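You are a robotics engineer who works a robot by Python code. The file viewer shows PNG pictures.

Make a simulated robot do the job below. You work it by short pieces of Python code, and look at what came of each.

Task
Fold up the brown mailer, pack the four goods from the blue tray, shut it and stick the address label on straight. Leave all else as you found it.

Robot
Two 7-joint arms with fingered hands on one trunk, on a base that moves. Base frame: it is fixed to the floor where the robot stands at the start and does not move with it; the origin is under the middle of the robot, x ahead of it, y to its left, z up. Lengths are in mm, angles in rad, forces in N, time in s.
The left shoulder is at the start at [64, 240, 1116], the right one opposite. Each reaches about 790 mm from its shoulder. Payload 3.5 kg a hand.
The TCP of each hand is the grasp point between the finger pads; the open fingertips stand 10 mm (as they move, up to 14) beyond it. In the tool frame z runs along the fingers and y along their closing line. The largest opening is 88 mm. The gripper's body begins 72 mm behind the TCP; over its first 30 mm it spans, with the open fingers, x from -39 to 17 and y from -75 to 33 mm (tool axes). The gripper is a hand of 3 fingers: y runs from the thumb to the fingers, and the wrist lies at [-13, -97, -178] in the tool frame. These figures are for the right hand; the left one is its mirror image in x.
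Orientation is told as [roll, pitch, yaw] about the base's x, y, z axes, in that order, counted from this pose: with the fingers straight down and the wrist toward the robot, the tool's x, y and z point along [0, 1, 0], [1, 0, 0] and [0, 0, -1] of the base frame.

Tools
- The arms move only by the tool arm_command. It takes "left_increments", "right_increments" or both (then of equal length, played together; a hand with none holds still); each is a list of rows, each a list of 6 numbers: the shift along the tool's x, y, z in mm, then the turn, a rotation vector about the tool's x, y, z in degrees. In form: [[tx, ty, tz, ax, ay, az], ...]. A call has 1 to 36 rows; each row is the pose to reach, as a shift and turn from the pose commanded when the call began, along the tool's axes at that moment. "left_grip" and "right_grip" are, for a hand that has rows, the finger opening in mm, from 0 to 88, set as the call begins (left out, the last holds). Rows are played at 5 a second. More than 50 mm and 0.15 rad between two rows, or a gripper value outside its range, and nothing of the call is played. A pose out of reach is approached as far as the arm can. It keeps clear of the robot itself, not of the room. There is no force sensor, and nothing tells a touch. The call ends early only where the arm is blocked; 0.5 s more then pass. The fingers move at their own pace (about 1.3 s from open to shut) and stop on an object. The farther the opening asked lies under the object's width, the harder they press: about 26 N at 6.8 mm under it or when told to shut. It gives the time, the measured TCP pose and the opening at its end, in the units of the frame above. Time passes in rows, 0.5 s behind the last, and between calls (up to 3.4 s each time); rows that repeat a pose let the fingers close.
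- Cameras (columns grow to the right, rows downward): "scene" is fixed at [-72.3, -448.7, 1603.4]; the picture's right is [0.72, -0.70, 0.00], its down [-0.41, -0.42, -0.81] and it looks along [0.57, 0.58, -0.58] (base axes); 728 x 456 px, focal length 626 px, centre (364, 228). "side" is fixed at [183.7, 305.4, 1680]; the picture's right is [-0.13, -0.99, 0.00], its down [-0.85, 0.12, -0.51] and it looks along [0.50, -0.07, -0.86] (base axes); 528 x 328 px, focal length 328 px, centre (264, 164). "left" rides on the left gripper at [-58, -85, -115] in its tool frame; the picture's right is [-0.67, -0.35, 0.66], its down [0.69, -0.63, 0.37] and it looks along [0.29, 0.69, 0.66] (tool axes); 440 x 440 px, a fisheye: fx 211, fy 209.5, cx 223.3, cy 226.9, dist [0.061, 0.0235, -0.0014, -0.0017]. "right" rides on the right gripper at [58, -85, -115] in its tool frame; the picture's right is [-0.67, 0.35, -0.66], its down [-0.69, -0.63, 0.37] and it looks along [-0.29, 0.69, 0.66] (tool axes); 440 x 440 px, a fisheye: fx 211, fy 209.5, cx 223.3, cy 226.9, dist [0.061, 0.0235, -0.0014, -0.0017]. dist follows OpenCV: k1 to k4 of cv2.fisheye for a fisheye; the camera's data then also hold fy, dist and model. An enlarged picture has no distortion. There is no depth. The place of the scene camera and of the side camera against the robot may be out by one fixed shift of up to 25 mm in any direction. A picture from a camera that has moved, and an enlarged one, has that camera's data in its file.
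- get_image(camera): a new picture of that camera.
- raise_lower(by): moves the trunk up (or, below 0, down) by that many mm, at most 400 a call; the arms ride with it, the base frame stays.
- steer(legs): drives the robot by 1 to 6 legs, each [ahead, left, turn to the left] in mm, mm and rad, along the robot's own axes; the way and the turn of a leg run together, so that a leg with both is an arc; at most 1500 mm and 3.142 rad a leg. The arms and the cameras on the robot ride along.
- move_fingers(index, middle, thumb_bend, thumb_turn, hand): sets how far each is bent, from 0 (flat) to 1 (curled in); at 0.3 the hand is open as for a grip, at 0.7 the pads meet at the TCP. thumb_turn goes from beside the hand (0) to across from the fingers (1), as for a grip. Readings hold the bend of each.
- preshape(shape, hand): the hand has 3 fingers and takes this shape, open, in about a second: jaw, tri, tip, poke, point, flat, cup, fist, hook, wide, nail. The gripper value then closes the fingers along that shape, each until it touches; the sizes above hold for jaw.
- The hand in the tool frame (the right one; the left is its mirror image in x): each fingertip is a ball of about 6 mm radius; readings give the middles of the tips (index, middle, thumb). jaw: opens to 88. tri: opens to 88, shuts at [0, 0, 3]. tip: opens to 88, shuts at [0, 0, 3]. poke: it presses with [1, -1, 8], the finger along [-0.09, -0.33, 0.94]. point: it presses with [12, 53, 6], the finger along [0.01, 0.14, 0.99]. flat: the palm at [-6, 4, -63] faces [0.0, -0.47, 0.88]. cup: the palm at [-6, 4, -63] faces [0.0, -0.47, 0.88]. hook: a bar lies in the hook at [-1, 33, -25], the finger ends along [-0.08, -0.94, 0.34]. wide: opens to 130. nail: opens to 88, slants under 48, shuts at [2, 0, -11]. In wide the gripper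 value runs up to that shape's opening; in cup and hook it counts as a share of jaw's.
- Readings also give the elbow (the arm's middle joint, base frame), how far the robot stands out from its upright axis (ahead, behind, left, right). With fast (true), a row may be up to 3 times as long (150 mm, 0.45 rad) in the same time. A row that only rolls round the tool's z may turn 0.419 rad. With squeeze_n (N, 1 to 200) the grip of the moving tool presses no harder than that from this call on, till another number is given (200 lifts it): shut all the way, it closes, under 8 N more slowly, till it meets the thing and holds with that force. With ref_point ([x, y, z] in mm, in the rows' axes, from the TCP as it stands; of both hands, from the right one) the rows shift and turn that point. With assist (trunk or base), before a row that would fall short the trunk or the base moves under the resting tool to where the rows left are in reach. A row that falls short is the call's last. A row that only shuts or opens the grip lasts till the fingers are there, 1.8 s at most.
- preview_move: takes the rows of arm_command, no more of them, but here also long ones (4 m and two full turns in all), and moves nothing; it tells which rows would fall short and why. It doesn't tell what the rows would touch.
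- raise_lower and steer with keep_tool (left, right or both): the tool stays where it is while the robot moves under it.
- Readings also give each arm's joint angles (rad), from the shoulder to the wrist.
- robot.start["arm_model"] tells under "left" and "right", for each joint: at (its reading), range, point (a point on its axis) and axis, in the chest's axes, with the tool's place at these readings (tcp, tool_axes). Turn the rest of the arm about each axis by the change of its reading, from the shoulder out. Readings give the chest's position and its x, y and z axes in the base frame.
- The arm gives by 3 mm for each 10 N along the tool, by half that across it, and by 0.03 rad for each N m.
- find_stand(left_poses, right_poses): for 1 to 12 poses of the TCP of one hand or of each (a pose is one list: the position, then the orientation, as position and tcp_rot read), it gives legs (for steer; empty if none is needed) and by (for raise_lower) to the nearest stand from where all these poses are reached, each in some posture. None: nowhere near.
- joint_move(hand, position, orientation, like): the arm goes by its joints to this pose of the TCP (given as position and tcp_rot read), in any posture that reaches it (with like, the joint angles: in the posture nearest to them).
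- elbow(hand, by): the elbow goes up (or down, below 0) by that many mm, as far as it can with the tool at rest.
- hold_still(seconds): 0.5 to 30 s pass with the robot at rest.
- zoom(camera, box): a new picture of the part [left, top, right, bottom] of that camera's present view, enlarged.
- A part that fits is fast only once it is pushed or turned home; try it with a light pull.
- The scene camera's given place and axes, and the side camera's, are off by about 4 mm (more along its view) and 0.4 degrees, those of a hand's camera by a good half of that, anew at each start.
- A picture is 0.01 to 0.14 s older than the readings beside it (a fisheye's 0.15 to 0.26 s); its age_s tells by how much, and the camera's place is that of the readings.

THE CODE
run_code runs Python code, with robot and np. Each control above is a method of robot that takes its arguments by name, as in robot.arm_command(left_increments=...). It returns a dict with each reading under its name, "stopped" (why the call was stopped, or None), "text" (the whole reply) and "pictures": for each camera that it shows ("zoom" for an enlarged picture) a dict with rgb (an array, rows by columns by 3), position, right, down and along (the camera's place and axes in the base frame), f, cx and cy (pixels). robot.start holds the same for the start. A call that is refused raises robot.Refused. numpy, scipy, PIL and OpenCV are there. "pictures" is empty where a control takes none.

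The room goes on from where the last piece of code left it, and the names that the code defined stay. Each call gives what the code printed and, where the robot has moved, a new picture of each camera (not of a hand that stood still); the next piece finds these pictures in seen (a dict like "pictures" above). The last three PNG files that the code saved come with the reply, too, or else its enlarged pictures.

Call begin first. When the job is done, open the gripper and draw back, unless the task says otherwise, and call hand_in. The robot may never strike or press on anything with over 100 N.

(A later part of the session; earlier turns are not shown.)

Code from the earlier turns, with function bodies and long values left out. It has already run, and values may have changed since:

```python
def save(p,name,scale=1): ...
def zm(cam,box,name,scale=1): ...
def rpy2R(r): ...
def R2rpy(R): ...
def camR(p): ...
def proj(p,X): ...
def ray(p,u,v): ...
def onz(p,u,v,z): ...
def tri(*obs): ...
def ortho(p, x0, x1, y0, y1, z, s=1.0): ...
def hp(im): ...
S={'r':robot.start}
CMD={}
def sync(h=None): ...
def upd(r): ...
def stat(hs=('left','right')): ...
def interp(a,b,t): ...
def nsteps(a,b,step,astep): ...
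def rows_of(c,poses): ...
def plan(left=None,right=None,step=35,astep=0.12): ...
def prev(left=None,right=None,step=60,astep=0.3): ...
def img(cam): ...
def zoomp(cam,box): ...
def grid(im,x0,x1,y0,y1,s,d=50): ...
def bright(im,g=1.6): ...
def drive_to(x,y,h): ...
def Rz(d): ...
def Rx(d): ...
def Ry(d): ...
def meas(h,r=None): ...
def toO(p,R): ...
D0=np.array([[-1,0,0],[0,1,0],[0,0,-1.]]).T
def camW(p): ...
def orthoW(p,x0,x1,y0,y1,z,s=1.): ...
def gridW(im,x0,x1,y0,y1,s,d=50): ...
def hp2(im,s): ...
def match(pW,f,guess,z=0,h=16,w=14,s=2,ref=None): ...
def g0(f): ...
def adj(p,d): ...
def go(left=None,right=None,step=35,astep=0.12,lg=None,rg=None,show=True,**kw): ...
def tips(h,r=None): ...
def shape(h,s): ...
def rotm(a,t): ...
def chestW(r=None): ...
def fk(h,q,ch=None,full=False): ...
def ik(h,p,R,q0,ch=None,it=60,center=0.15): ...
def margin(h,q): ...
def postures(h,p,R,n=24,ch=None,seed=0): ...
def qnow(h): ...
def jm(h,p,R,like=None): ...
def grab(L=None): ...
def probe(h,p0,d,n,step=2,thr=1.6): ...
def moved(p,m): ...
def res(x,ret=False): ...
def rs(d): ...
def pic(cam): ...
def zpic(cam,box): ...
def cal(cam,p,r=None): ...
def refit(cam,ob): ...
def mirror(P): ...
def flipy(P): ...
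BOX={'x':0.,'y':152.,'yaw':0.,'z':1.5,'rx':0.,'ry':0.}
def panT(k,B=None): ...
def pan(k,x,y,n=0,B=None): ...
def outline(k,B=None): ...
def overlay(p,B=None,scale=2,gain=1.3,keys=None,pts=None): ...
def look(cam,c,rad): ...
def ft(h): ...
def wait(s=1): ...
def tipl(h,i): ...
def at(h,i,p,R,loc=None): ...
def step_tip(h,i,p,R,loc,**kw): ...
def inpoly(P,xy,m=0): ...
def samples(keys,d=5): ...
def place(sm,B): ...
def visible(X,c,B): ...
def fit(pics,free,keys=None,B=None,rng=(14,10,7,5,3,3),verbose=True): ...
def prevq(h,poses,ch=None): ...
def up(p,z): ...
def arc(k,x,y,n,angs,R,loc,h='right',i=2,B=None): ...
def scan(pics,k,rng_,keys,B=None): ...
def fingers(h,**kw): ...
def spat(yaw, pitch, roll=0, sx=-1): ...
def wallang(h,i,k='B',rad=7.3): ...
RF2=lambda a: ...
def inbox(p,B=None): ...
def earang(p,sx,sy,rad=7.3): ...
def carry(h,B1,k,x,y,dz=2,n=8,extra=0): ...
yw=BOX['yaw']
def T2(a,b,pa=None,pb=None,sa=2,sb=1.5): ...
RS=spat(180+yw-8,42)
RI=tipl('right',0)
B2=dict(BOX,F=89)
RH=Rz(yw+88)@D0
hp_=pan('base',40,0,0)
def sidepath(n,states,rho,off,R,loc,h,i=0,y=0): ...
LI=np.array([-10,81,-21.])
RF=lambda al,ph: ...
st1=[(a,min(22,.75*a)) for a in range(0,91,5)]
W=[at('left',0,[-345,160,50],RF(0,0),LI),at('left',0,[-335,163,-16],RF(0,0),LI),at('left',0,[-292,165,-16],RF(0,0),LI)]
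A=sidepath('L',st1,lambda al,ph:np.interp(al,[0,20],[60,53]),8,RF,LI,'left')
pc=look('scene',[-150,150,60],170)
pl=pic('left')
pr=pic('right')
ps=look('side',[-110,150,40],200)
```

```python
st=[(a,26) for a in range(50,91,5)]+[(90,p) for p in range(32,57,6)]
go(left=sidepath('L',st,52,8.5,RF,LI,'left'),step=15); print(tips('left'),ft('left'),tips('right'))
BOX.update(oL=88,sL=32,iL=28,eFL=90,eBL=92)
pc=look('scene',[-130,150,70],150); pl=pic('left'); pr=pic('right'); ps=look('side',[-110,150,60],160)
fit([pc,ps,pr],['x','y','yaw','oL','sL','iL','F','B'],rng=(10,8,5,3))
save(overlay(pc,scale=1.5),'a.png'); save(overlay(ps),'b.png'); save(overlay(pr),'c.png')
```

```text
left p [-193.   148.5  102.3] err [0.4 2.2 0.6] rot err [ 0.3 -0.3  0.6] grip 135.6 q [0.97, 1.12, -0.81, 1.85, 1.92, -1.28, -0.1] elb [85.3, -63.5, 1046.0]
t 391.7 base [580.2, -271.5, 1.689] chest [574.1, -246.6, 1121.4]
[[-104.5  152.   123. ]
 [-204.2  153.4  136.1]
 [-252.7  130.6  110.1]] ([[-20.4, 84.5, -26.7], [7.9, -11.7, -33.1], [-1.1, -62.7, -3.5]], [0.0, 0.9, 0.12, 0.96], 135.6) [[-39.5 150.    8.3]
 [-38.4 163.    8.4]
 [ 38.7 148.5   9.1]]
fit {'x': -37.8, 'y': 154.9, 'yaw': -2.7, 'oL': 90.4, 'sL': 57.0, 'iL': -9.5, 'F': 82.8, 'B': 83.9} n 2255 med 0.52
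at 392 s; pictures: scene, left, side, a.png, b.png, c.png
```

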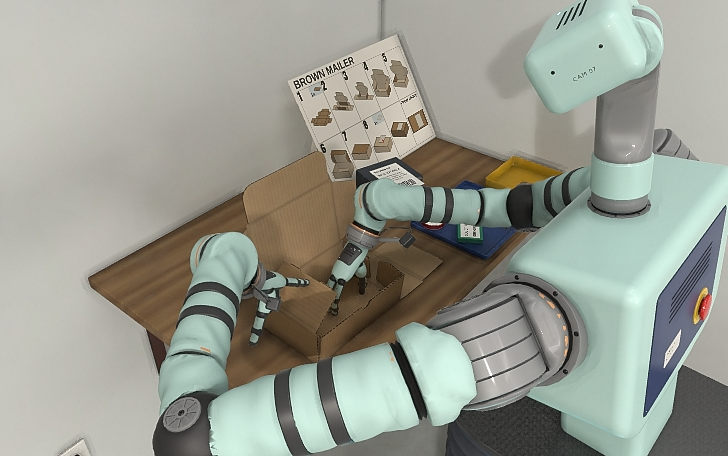

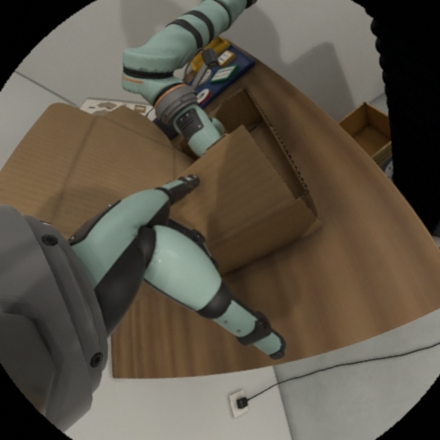

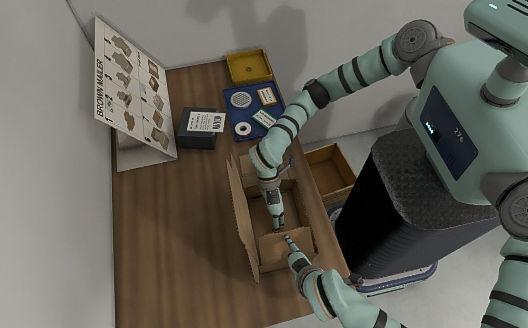

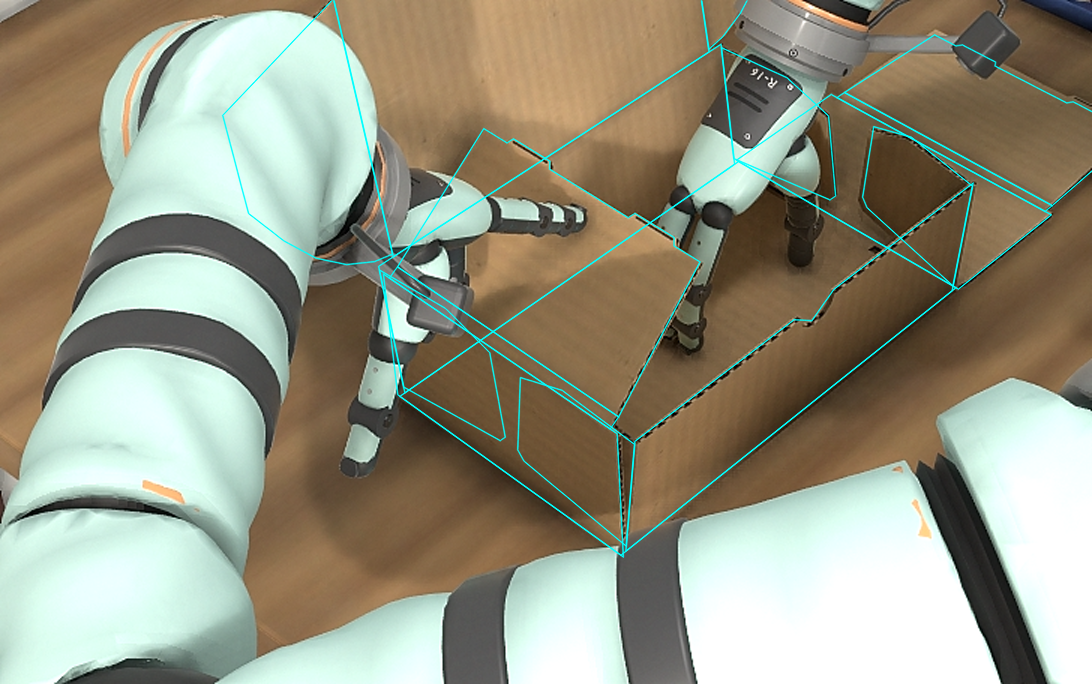

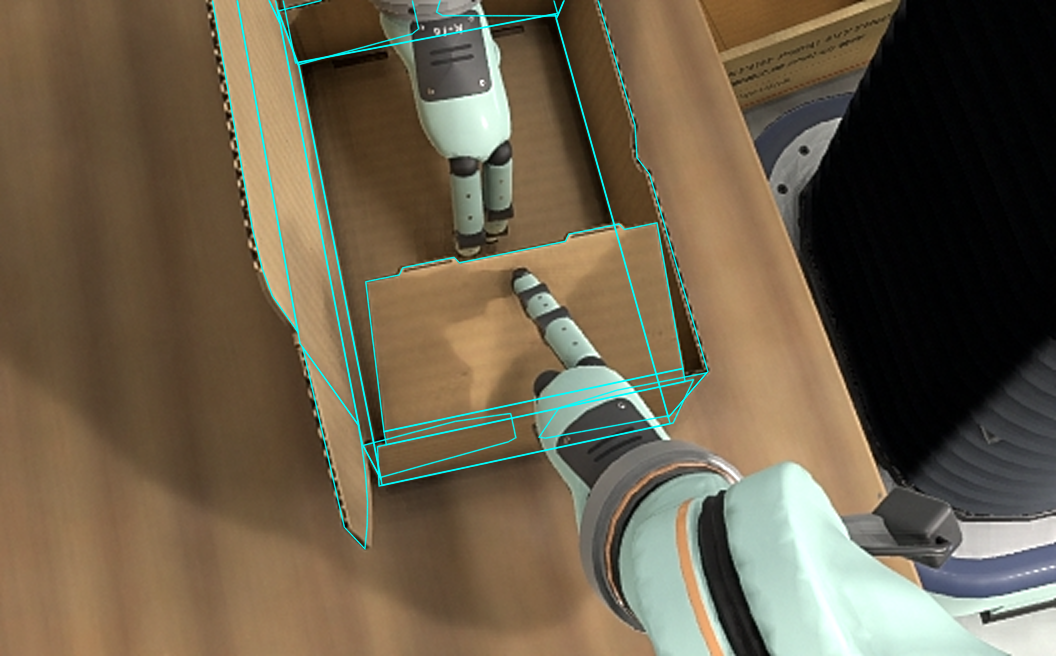

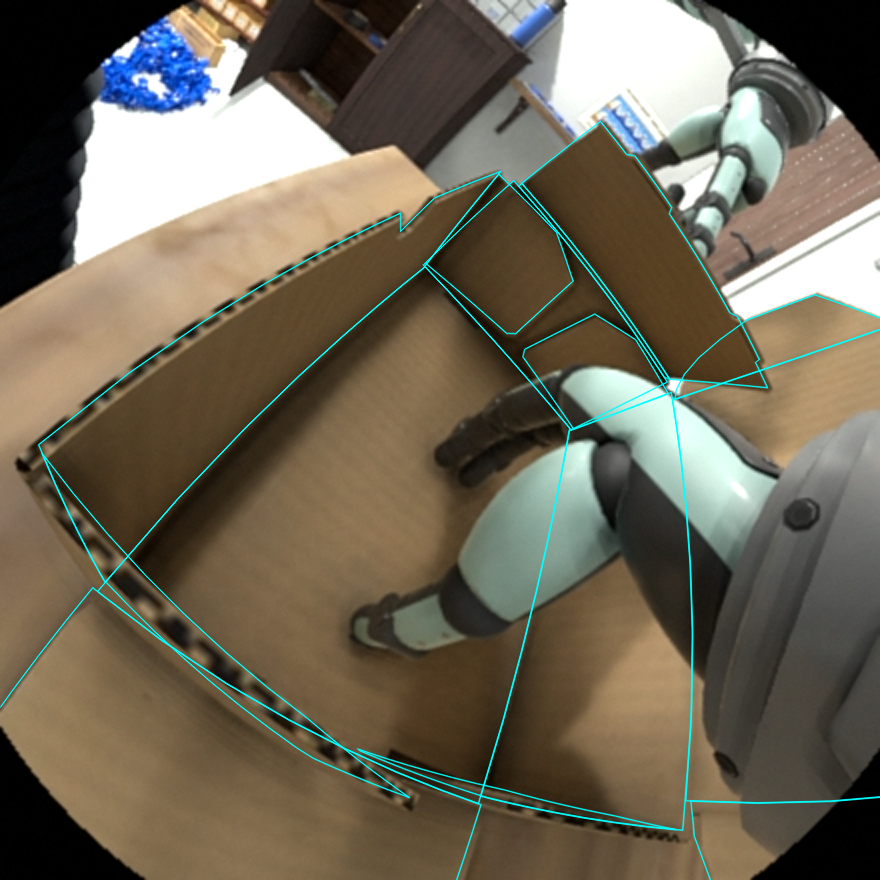

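```python
RF3=lambda al,ph:spat(np.interp(ph,[56,80],[15,0]),np.interp(ph,[56,100],[36,62]))
LI2=np.array([-14,83,-24.])
st=[(90,p) for p in range(58,107,6)]
go(left=sidepath('L',st,50,8.5,RF3,LI2,'left'),step=10,astep=0.08); print(tips('left'),ft('left'),tips('right'))
BOX.update(oL=88,sL=60,iL=40)
pc=look('scene',[-130,150,60],130); pl=pic('left'); pr=pic('right'); ps=look('side',[-110,150,60],160)
fit([pc,ps,pr],['x','y','yaw','oL','iL','F','B'],rng=(10,8,5,3))
save(overlay(pc,scale=1.5,keys=[]),'a.png'); save(overlay(ps),'b.png'); save(overlay(pr),'c.png')
```

```text
left p [-177.2  173.1  100.8] err [1.1 1.5 1.2] rot err [-0.1 -0.4  0.3] grip 138.5 q [1.36, 0.85, -1.15, 1.59, 2.0, -1.79, 0.03] elb [162.0, 28.0, 1079.2]
t 394.8 base [580.2, -271.5, 1.689] chest [573.4, -246.1, 1120.6]
[[ -87.3  170.4   78.2]
 [-168.6  181.1  134.8]
 [-227.4  171.9  138.4]] ([[-3.1, 87.3, -31.0], [7.9, -11.7, -33.1], [-1.1, -62.7, -3.5]], [0.0, 0.9, 0.12, 0.96], 138.5) [[-39.9 148.8   9.3]
 [-38.9 161.9   9.4]
 [ 38.2 147.3  10.1]]
fit {'x': -37.5, 'y': 155.0, 'yaw': -2.7, 'oL': 89.3, 'iL': 36.7, 'F': 84.8, 'B': 84.2} n 1664 med 0.46
at 395 s; pictures: scene, left, side, a.png, b.png, c.png
```

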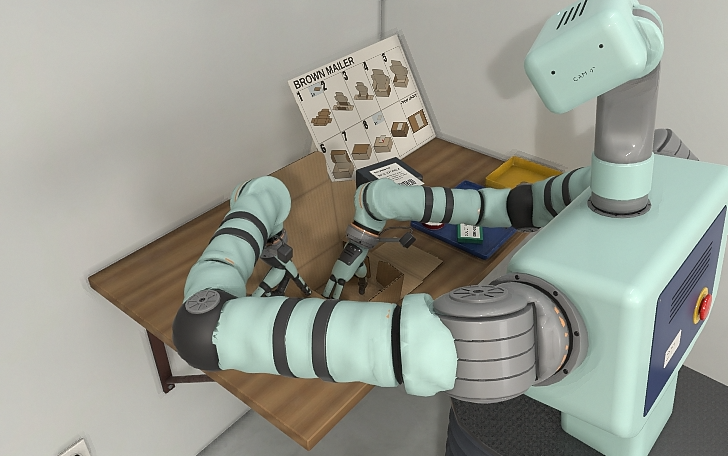

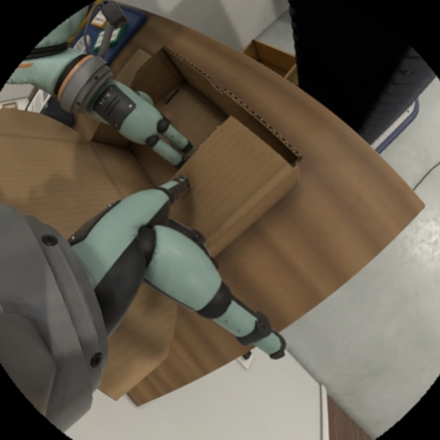

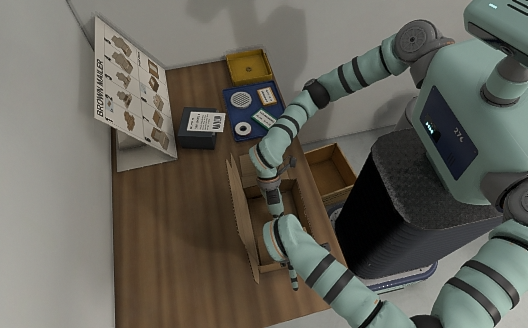

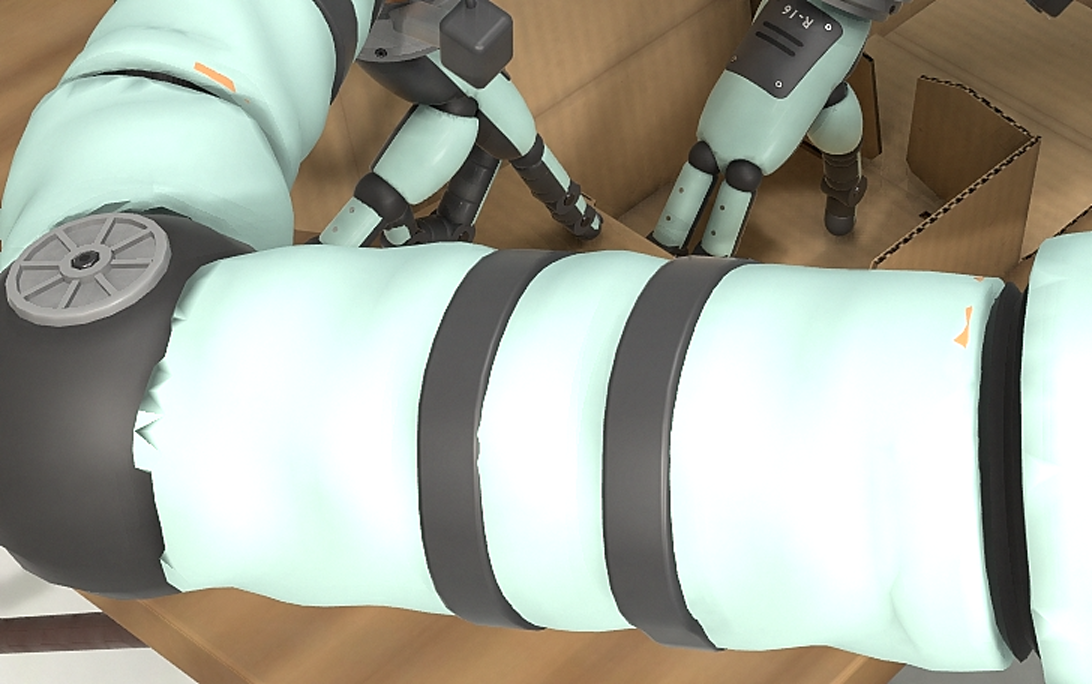

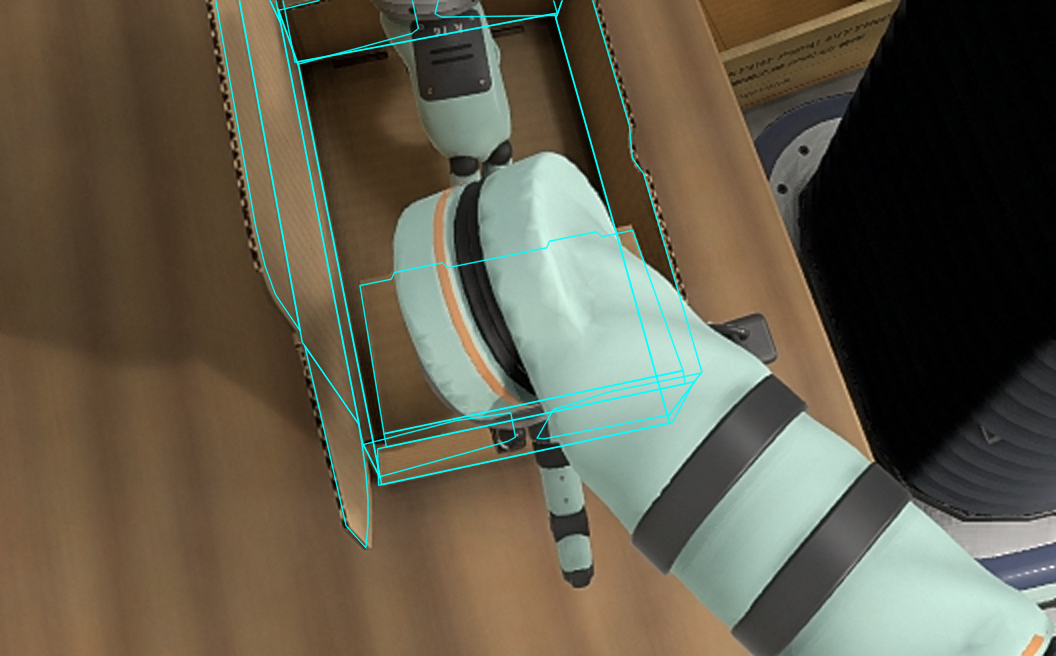

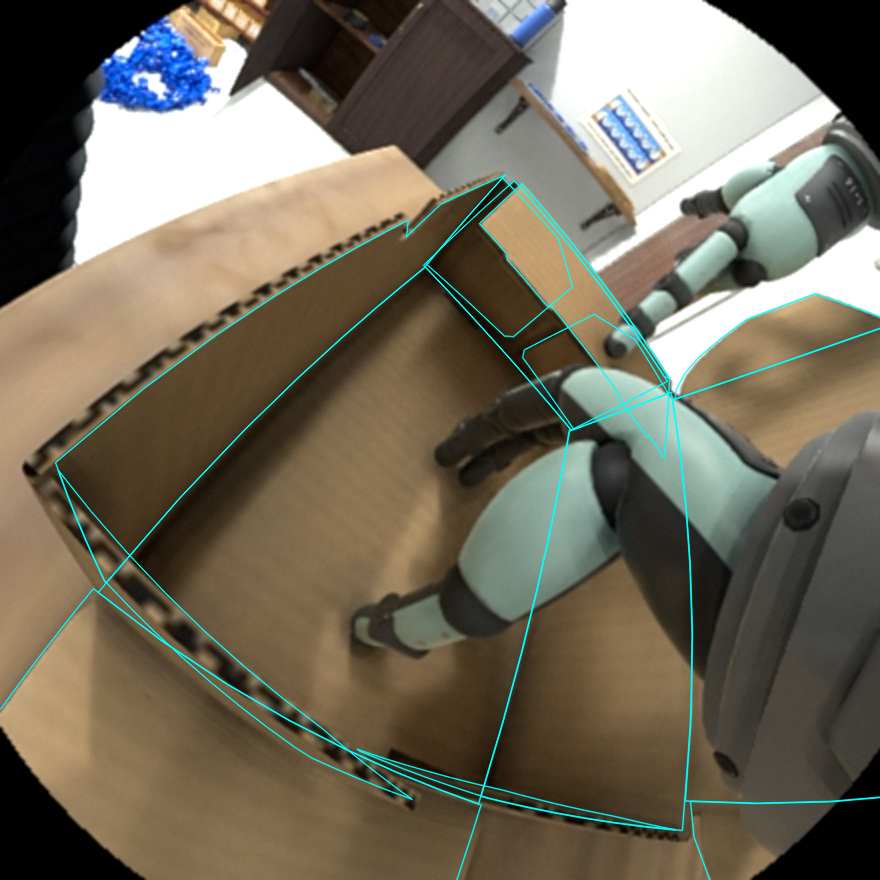

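```python
go(left=sidepath('L',[(90,112),(90,118),(90,122)],50,8.5,RF3,LI2,'left'),step=8); print(tips('left')[0])
pr=pic('right'); BOX.update(iL=50); fit([pr,pic('left')],['oL','iL'],keys=['oL','iL'],rng=(8,5,3)); a1=overlay(pr,scale=1.5)
Rk=RF3(90,120)
go(left=[at('left',0,pan('base',-62,0,90),Rk,LI2),at('left',0,pan('base',-85,0,125),Rk,LI2),at('left',0,pan('base',-125,0,155),spat(0,50),LI2),at('left',0,pan('base',-175,0,175),spat(0,35),LI2)],step=12)
shape('left','jaw'); wait(1)
BOX.update(oL=62,sL=35,iL=20)
pc=look('scene',[-130,150,70],150); pl=pic('left'); pr=pic('right'); ps=look('side',[-110,150,60],160)
save(np.hstack([a1,overlay(pr,scale=1.5)]),'a.png'); save(overlay(ps),'b.png'); save(overlay(pc,scale=1.5),'c.png')
```

```text
left p [-179.   174.1   86.4] err [1.9 2.2 1.2] rot err [-0.  -0.6  0.4] grip 129.8 q [1.33, 0.84, -1.15, 1.58, 1.96, -1.77, 0.01] elb [162.1, 25.8, 1069.7]
t 396.0 base [580.2, -271.5, 1.689] chest [573.6, -246.1, 1120.6]
[-100.1  169.2   59.9]
fit {'oL': 90.0, 'iL': 57.0} n 196 med 0.4
left p [-296.6  178.1  163.2] err [1.  0.7 0.4] rot err [ 0.2 -0.   0.1] grip 130.7 q [1.09, 1.25, -0.78, 1.56, 2.4, -1.64, -0.55] elb [73.4, -71.9, 1093.8]
t 400.3 base [580.2, -271.5, 1.689] chest [573.6, -247.8, 1120.8]
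left jaw [0.31, 0.3, 0.3, 0.97] [[-5.4, 49.2, 1.4], [8.8, 49.5, 2.8], [0.1, -49.7, 0.3]]
at 402 s; pictures: scene, left, side, a.png, b.png, c.png
```

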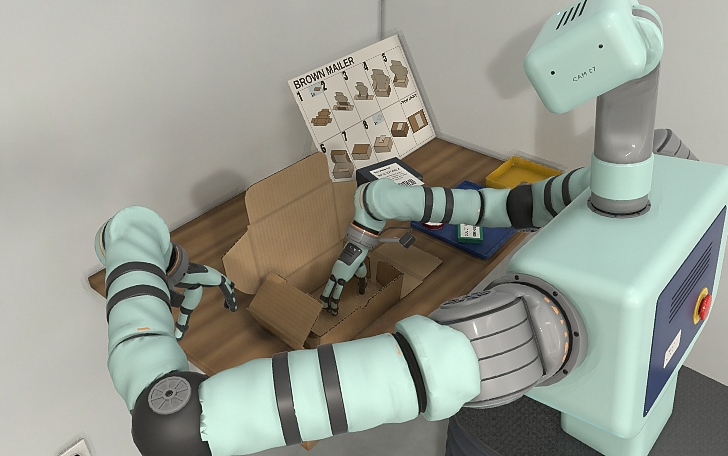

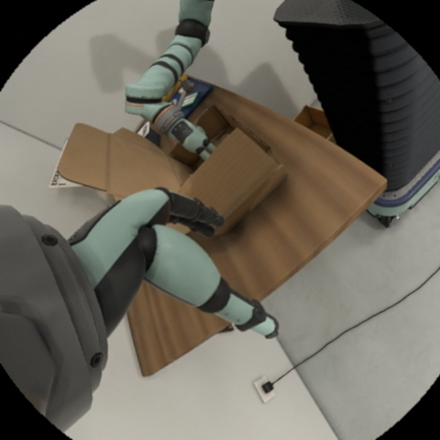

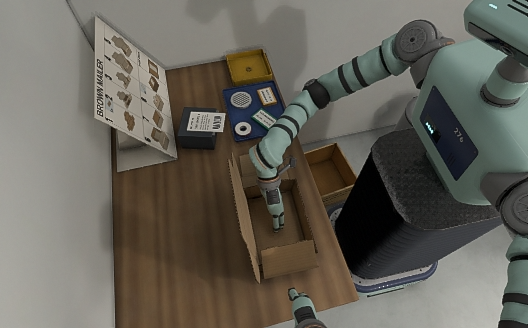

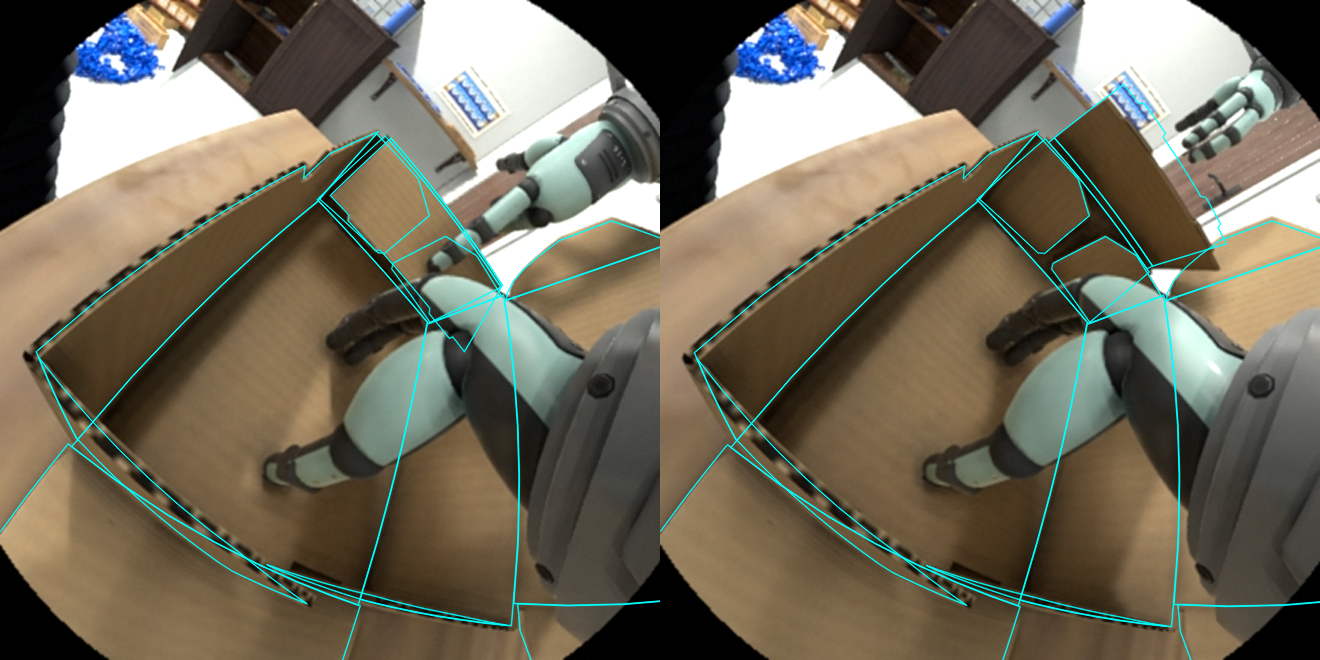

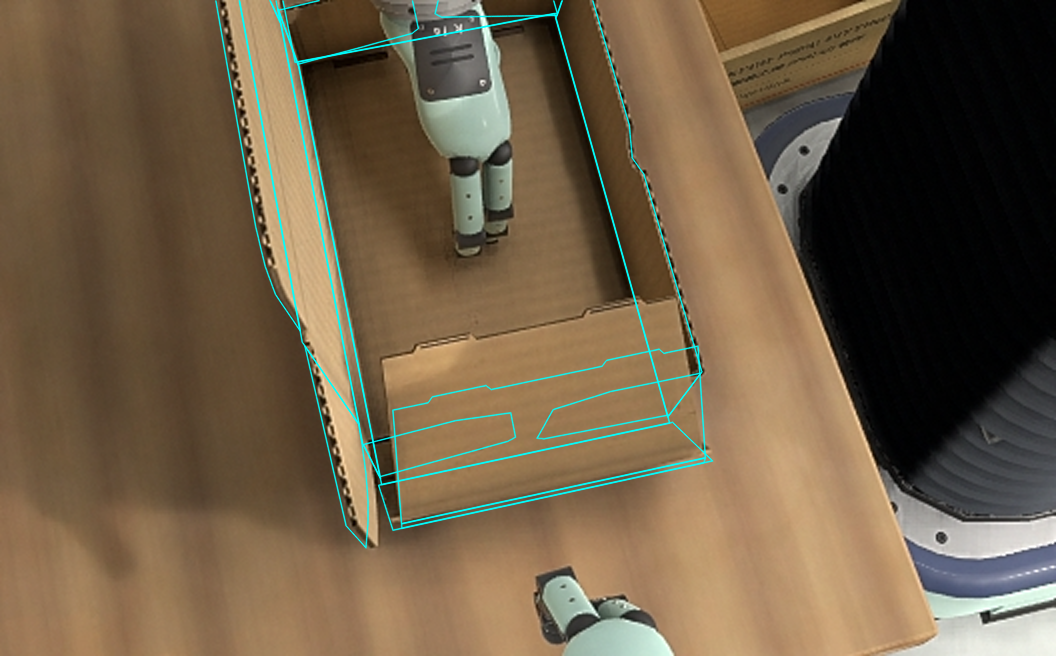

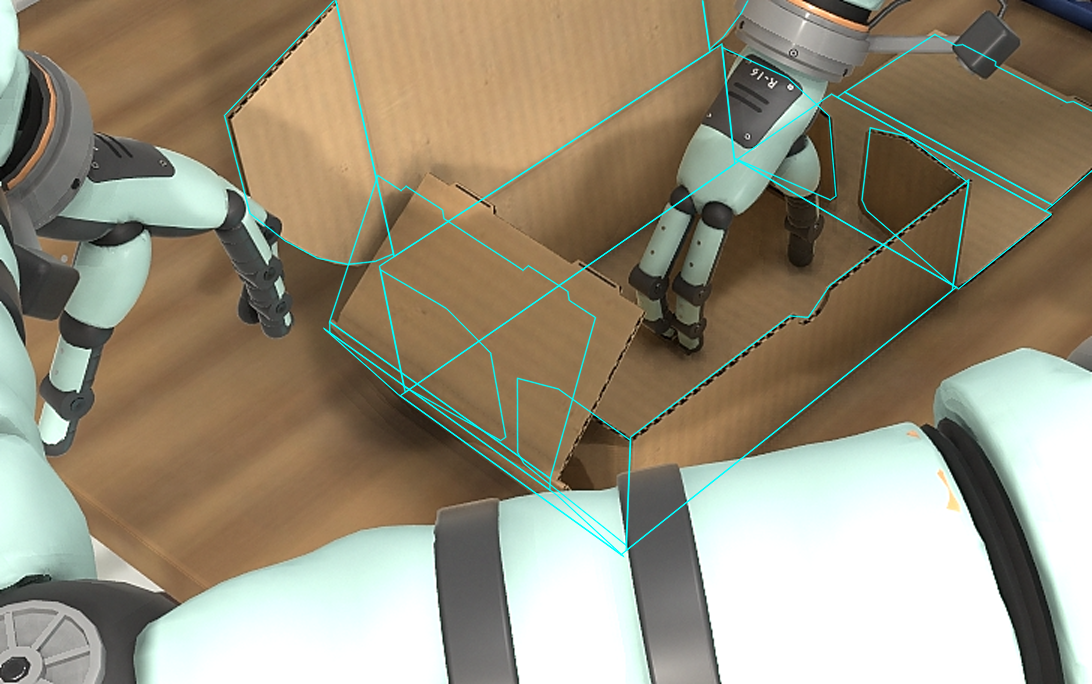

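```python
BOX.update(oL=64,sL=45,iL=28); fit([pc,ps,pr],['oL','iL','F','B'],rng=(10,8,5,3))
def rollpose(n,al,ph,rt,rho,ori=None,y=0,w=None):
    sx=1 if n=='R' else -1; B=dict(BOX); B['o'+n]=al; B['s'+n]=min(90,ph*0.58); B['i'+n]=ph-B['s'+n]
    T=pan('o'+n,sx*(113.5+rt),y,-8.5,B); P=pan('i'+n,sx*(193+rho),y,-7.5,B)
    d=P-T; L=np.linalg.norm(d); inw=Rz(BOX['yaw'])@np.array([-sx,0,0.]); o=np.degrees(np.arctan2(d@inw,d[2])) if ori is None else ori
    R=Rz(BOX['yaw']+sx*90)@Rx(90-o)@D0
    if w is not None: L=w+12
    return (T-R@np.array([0,-L/2,2.5]),R),float(L-12),o
SEQ=[(90,75,48,46),(90,90,47,46),(90,105,46,46),(90,120,44,46),(90,135,42,46),(90,150,38,46),(90,165,33,47),(90,180,29,47)]
for s in SEQ:
    (p,R),w,o=rollpose('L',*s); print(s,p,round(w),round(o),'wrist',p+R@[13,-97,-178],'cam',p+R@[-58,-85,-115])
pre,_,_=rollpose('L',64,73,50,46,ori=35,w=88)
W=[(pre[0]+[-45,0,45],pre[1]),(pre[0]+[-25,0,0],pre[1]),pre]+[rollpose('L',a,73,50,46,ori=35+(a-64)*.35,w=88)[0] for a in (72,81,90)]
print(prevq('left',W+[rollpose('L',*s)[0] for s in SEQ])); prev(left=W+[rollpose('L',*s)[0] for s in SEQ])
```

```text
fit {'oL': 64.2, 'iL': 28.9, 'F': 83.9, 'B': 85.1} n 2340 med 0.54
(90, 75, 48, 46) [-133.4  159.6   75.9] 62 48 wrist [-323.4  181.7  144.5] cam [-276.   108.3  105.3]
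(90, 90, 47, 46) [-131.1  159.5   69.4] 58 58 wrist [-307.6  180.9  167.6] cam [-267.1  107.9  120.9]
(90, 105, 46, 46) [-130.3  159.4   62.7] 53 67 wrist [-288.7  180.   188.1] cam [-256.3  107.4  134.9]
(90, 120, 44, 46) [-131.1  159.5   55.5] 48 75 wrist [-269.2  179.1  203.1] cam [-245.1  106.9  145.2]
(90, 135, 42, 46) [-133.5  159.6   48.7] 40 84 wrist [-247.8  178.1  215.6] cam [-232.7  106.3  154.2]
(90, 150, 38, 46) [-137.3  159.8   41.9] 32 90 wrist [-232.5  177.3  220.5] cam [-224.3  105.9  157.4]
(90, 165, 33, 47) [-142.2  160.    35.5] 22 95 wrist [-222.6  176.9  221.3] cam [-219.5  105.6  157.5]
(90, 180, 29, 47) [-148.   160.3   31.7] 10 96 wrist [-223.6  176.9  219.5] cam [-222.2  105.8  155.6]
[(np.float64(0.1), np.float64(0.0)), (np.float64(0.23), np.float64(0.0)), (np.float64(0.32), np.float64(0.0)), (np.float64(0.38), np.float64(0.0)), (np.float64(0.45), np.float64(0.0)), (np.float64(0.51), np.float64(0.0)), (np.float64(0.55), np.float64(0.0)), (np.float64(0.67), np.float64(0.0)), (np.float64(0.78), np.float64(0.0)), (np.float64(0.86), np.float64(0.0)), (np.float64(0.94), np.float64(0.0)), (np.float64(0.97), np.float64(0.0)), (np.float64(0.96), np.float64(0.0)), (np.float64(0.97), np.float64(0.0))]
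every row is in reach
left fingertips at the last pose, as now bent (base frame): [[429.0, 212.0, 785.0], [429.0, 226.0, 784.0], [331.0, 206.0, 797.0]]
at 402 s; pictures: scene, side
```

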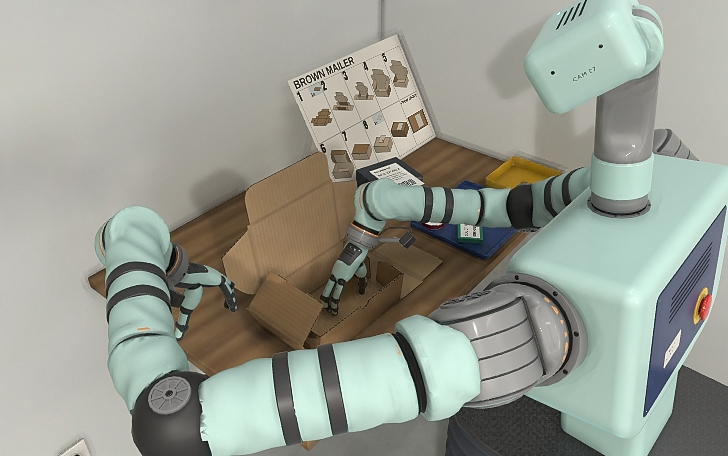

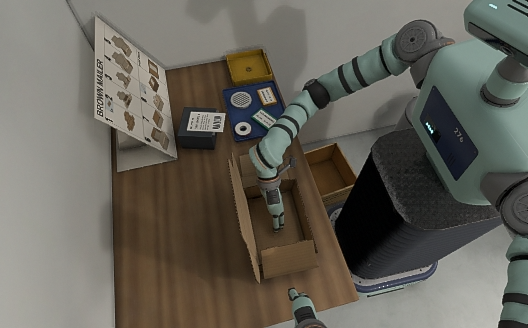

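```python
go(left=W[:2],step=25,lg=88); go(left=W[2:],step=8); print(tips('left'),ft('left'))
def views(c,rad=130,name='abc',keys=None):
    pc=look('scene',c,rad); ps=look('side',c,rad*1.15); pl=pic('left'); pr=pic('right')
    save(overlay(pc,scale=1.5,keys=keys),'a.png'); save(overlay(ps,keys=keys),'b.png'); save(np.hstack([overlay(pl,scale=1.6,keys=keys),overlay(pr,scale=1.6,keys=keys)]),'c.png'); return [pc,ps,pl,pr]
for s in SEQ[:3]:
    P,w,o=rollpose('L',*s); go(left=[P,P,P],lg=w,step=6,astep=0.06,show=False); print(s,round(w),tips('left')[[0,2]].round().tolist(),ft('left'))
BOX.update(oL=90,sL=60,iL=45); V=views([-130,150,60])
```

```text
left p [-177.3  160.4   86.9] err [ 1.4 -0.2  1.8] rot err [ 0.1 -0.2  0.3] grip 85.4 q [0.6, 0.52, -0.07, 1.18, 2.72, -1.87, -0.96] elb [187.0, -89.5, 889.5]
t 405.0 base [580.2, -271.5, 1.689] chest [574.0, -247.6, 1120.4]
left p [-125.9  161.    88.8] err [ 0.4  1.8 -0.4] rot err [-0.  -0.1  0.2] grip 85.6 q [0.61, 0.49, -0.14, 1.36, 2.46, -1.68, -0.88] elb [201.4, -86.4, 883.5]
t 407.5 base [580.2, -271.5, 1.689] chest [573.9, -247.6, 1120.4]
[[ -91.   154.1  123.2]
 [ -89.1  168.3  122.4]
 [-160.7  162.3   51.3]] ([[-5.4, 49.2, 1.4], [8.8, 49.5, 2.8], [-0.3, -51.1, 1.0]], [0.31, 0.3, 0.33, 0.97], 85.6)
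(90, 75, 48, 46) 62 [[-112.0, 156.0, 92.0], [-155.0, 163.0, 53.0]] ([[-4.9, 25.8, 3.4], [9.3, 30.6, 2.8], [0.3, -33.0, 3.4]], [0.52, 0.48, 0.46, 0.99], 49.6)
(90, 90, 47, 46) 58 [[-98.0, 155.0, 88.0], [-159.0, 162.0, 48.0]] ([[-4.7, 35.8, 2.8], [9.6, 35.9, 4.5], [-0.8, -36.9, 3.0]], [0.43, 0.43, 0.43, 0.99], 58.9)
(90, 105, 46, 46) 53 [[-97.0, 154.0, 73.0], [-159.0, 162.0, 46.0]] ([[-4.9, 33.4, 3.0], [9.6, 33.2, 4.1], [-0.3, -34.3, 2.9]], [0.46, 0.46, 0.45, 0.99], 53.7)
at 412 s; pictures: scene, left, side, a.png, b.png, c.png
```

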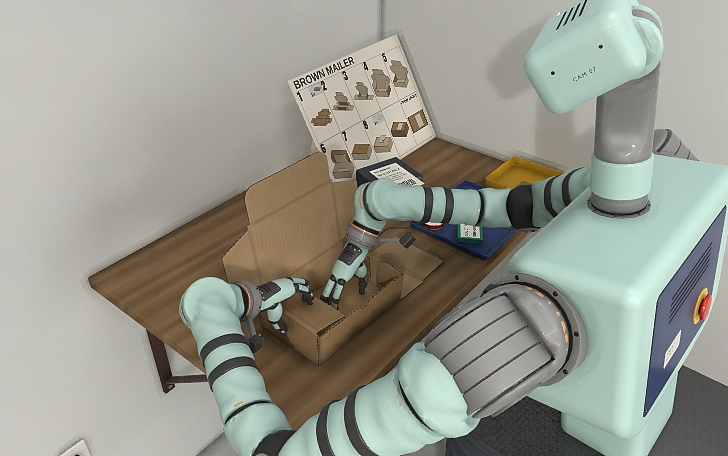

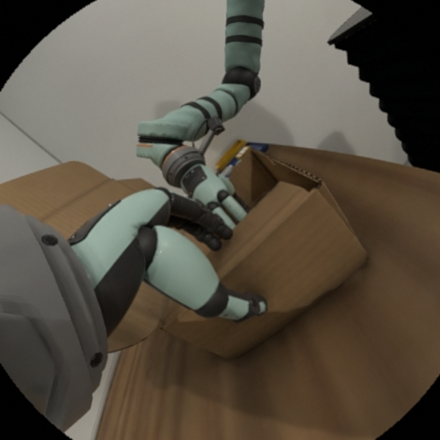

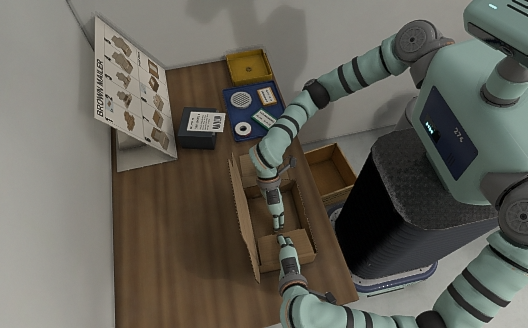

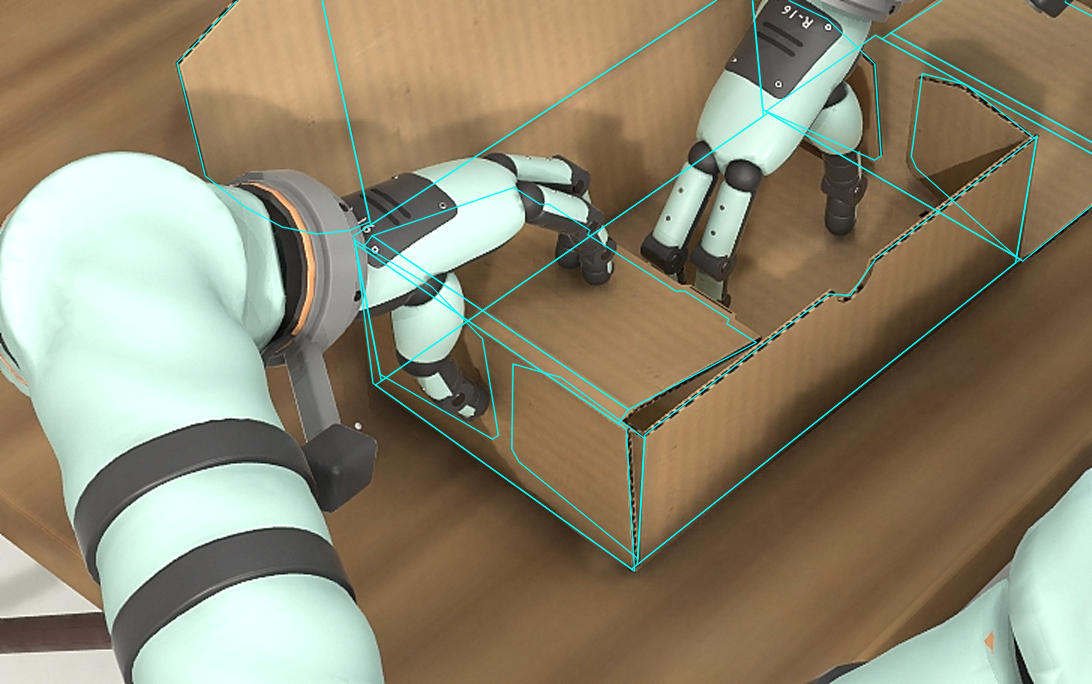

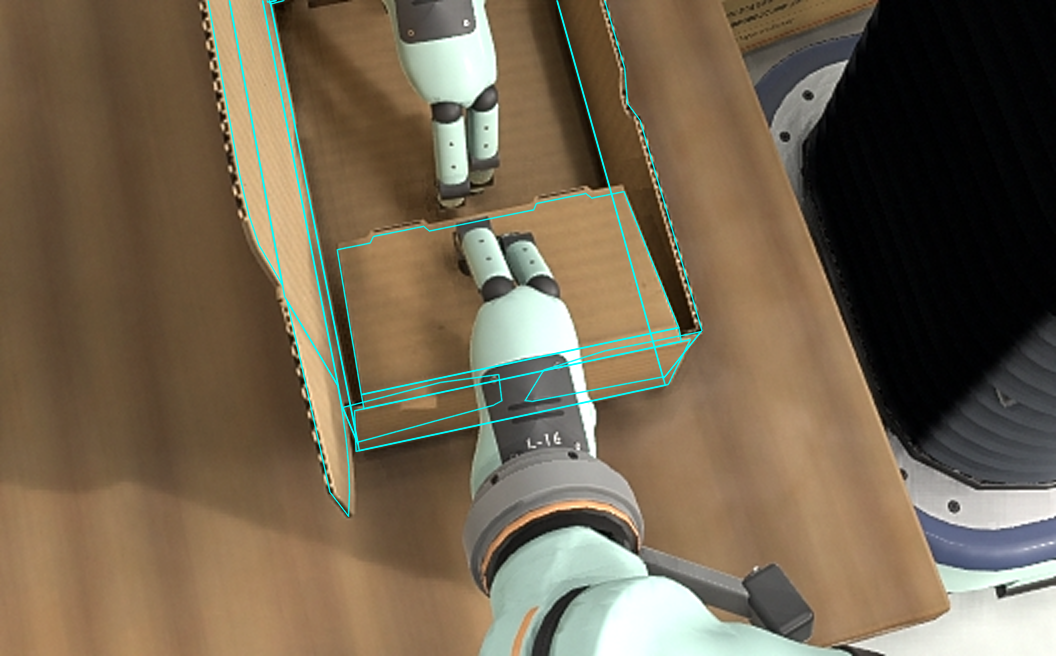

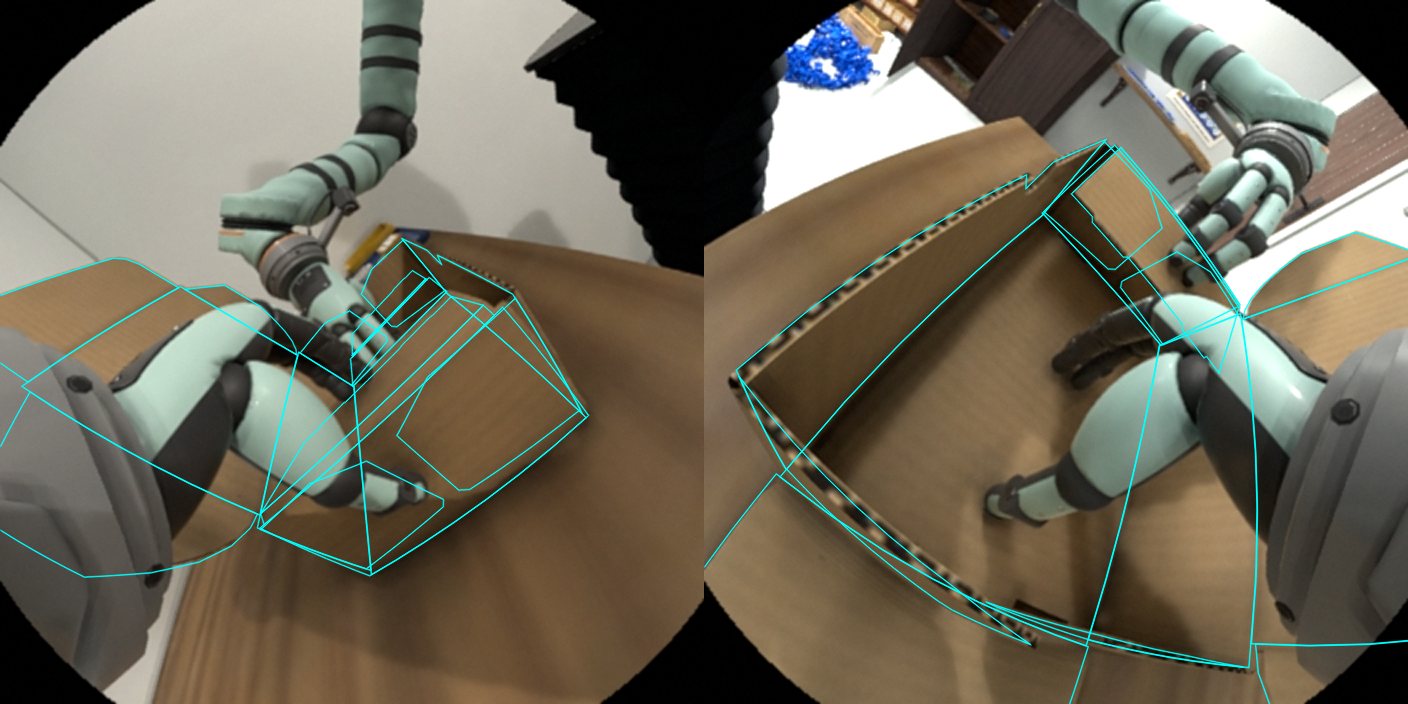

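```python
print(BOX)
print(SEQ)
stat()
P_=views([-130,150,60])
```

```text
{'x': -37.4525631337506, 'y': 155.00551567321327, 'yaw': -2.7343331131781357, 'z': 1.5, 'rx': 0, 'ry': 0, 'F': 83.94681526343521, 'B': 85.12675343540579, 'lid': -2.3, 'tuck': 0, 'eFR': 81.76730347886044, 'eBR': 87.89639442068035, 'oR': 0, 'sR': 0.0, 'iR': 0.0, 'fR': 1.6080978481103292, 'eFL': 90, 'eBL': 92, 'oL': 90, 'sL': 60, 'iL': 45, 'fL': 0}
[(90, 75, 48, 46), (90, 90, 47, 46), (90, 105, 46, 46), (90, 120, 44, 46), (90, 135, 42, 46), (90, 150, 38, 46), (90, 165, 33, 47), (90, 180, 29, 47)]
left p [-128.5  160.7   62.6] err [ 1.8  1.3 -0.1] rot err [ 0.4 -0.6  0.2] grip 53.7 q [0.67, 0.58, -0.29, 1.48, 2.15, -1.62, -0.7] elb [176.4, -72.4, 904.1]
right p [ -2.2 150.3  12.1] err [-3.1 -2.4  9.1] rot err [0.  0.5 0.2] grip 64.3 q [0.91, 0.42, -0.7, 1.46, 1.62, -1.46, -0.3] elb [846.8, 60.1, 924.2]
t 411.9 base [580.2, -271.5, 1.689] chest [574.1, -247.7, 1120.4]
at 412 s; pictures: a.png, b.png, c.png
```

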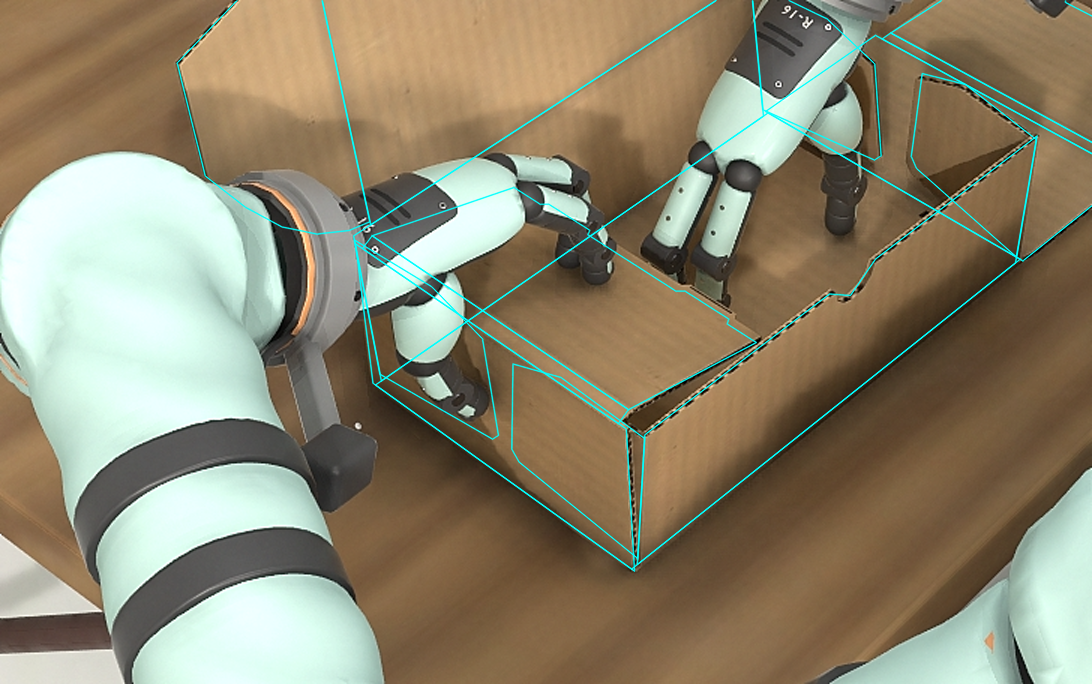

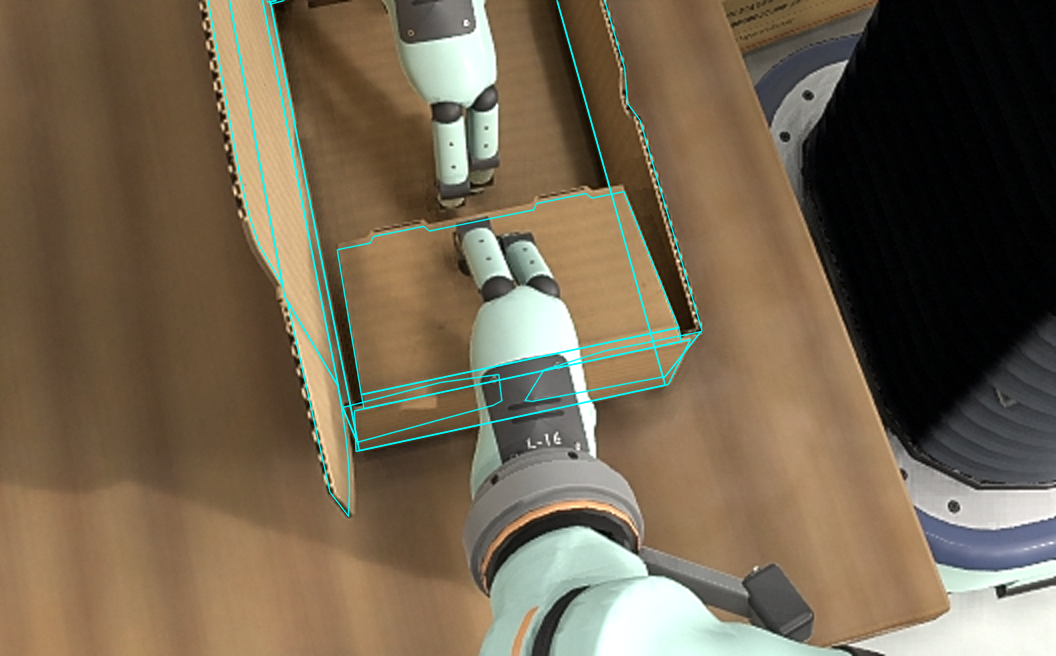

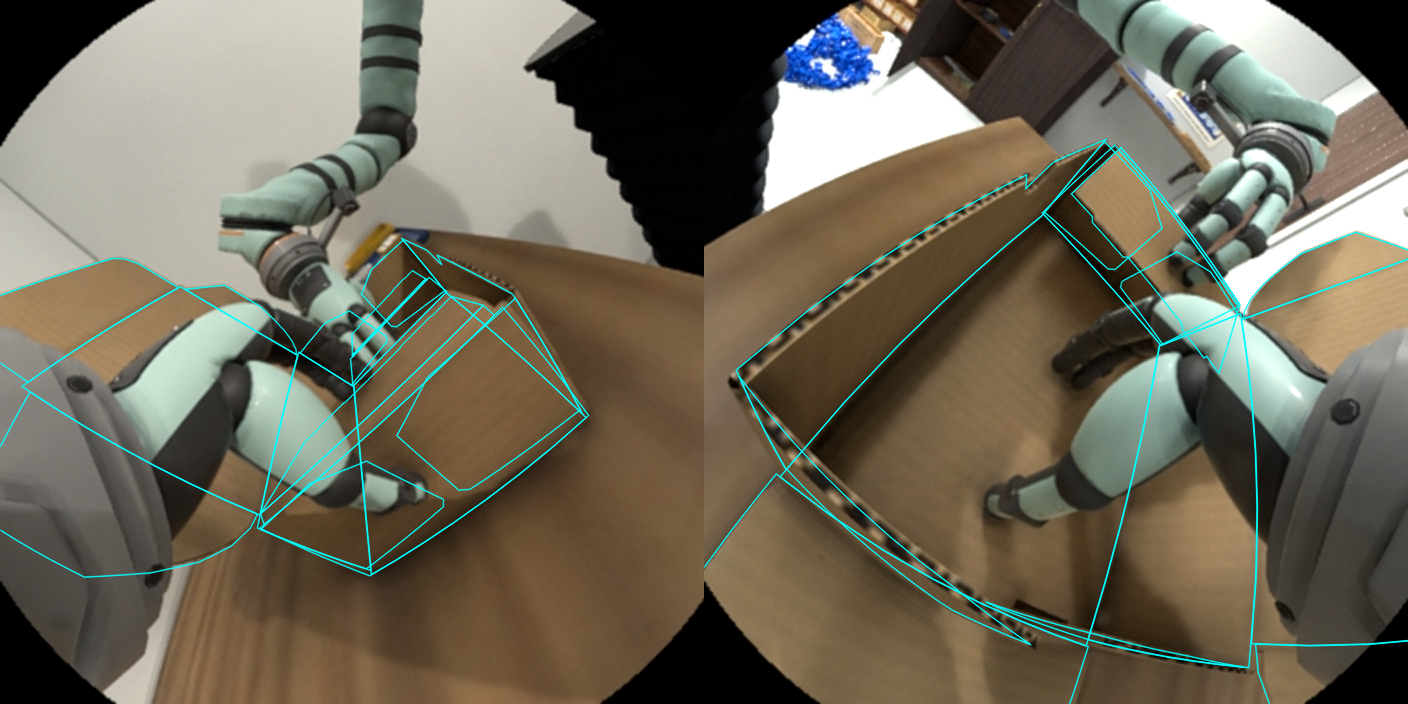

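```python
for s in SEQ[3:6]:
    P,w,o=rollpose('L',*s); print(s,round(w,1),round(o,1))
    go(left=[P,P,P],lg=w,step=6,astep=0.06)
    if not S['ok']: break
BOX.update(sL=87,iL=63)
P_=views([-130,150,60])
```

```text
(90, 120, 44, 46) 47.7 75.3
left p [-129.7  161.4   56.6] err [1.4 2.  1.1] rot err [0.2 0.1 0.2] grip 41.7 q [0.72, 0.61, -0.36, 1.52, 2.03, -1.62, -0.59] elb [171.9, -61.2, 916.2]
t 413.3 base [580.2, -271.5, 1.689] chest [574.0, -247.8, 1120.4]
(90, 135, 42, 46) 40.5 84.0
left p [-132.1  161.4   50.6] err [1.4 1.8 1.8] rot err [ 0.3 -0.3  0.2] grip 39.2 q [0.77, 0.64, -0.44, 1.56, 1.94, -1.65, -0.48] elb [171.2, -49.8, 925.6]
t 414.8 base [580.2, -271.5, 1.689] chest [574.7, -247.7, 1119.9]
(90, 150, 38, 46) 32.0 90.4
left p [-136.   161.1   44.2] err [1.3 1.3 2.3] rot err [ 0.3 -0.3  0.1] grip 30.3 q [0.81, 0.65, -0.5, 1.57, 1.88, -1.68, -0.41] elb [169.5, -41.8, 938.2]
t 416.0 base [580.2, -271.5, 1.689] chest [574.6, -247.6, 1119.9]
at 416 s; pictures: scene, left, side, a.png, b.png, c.png
```

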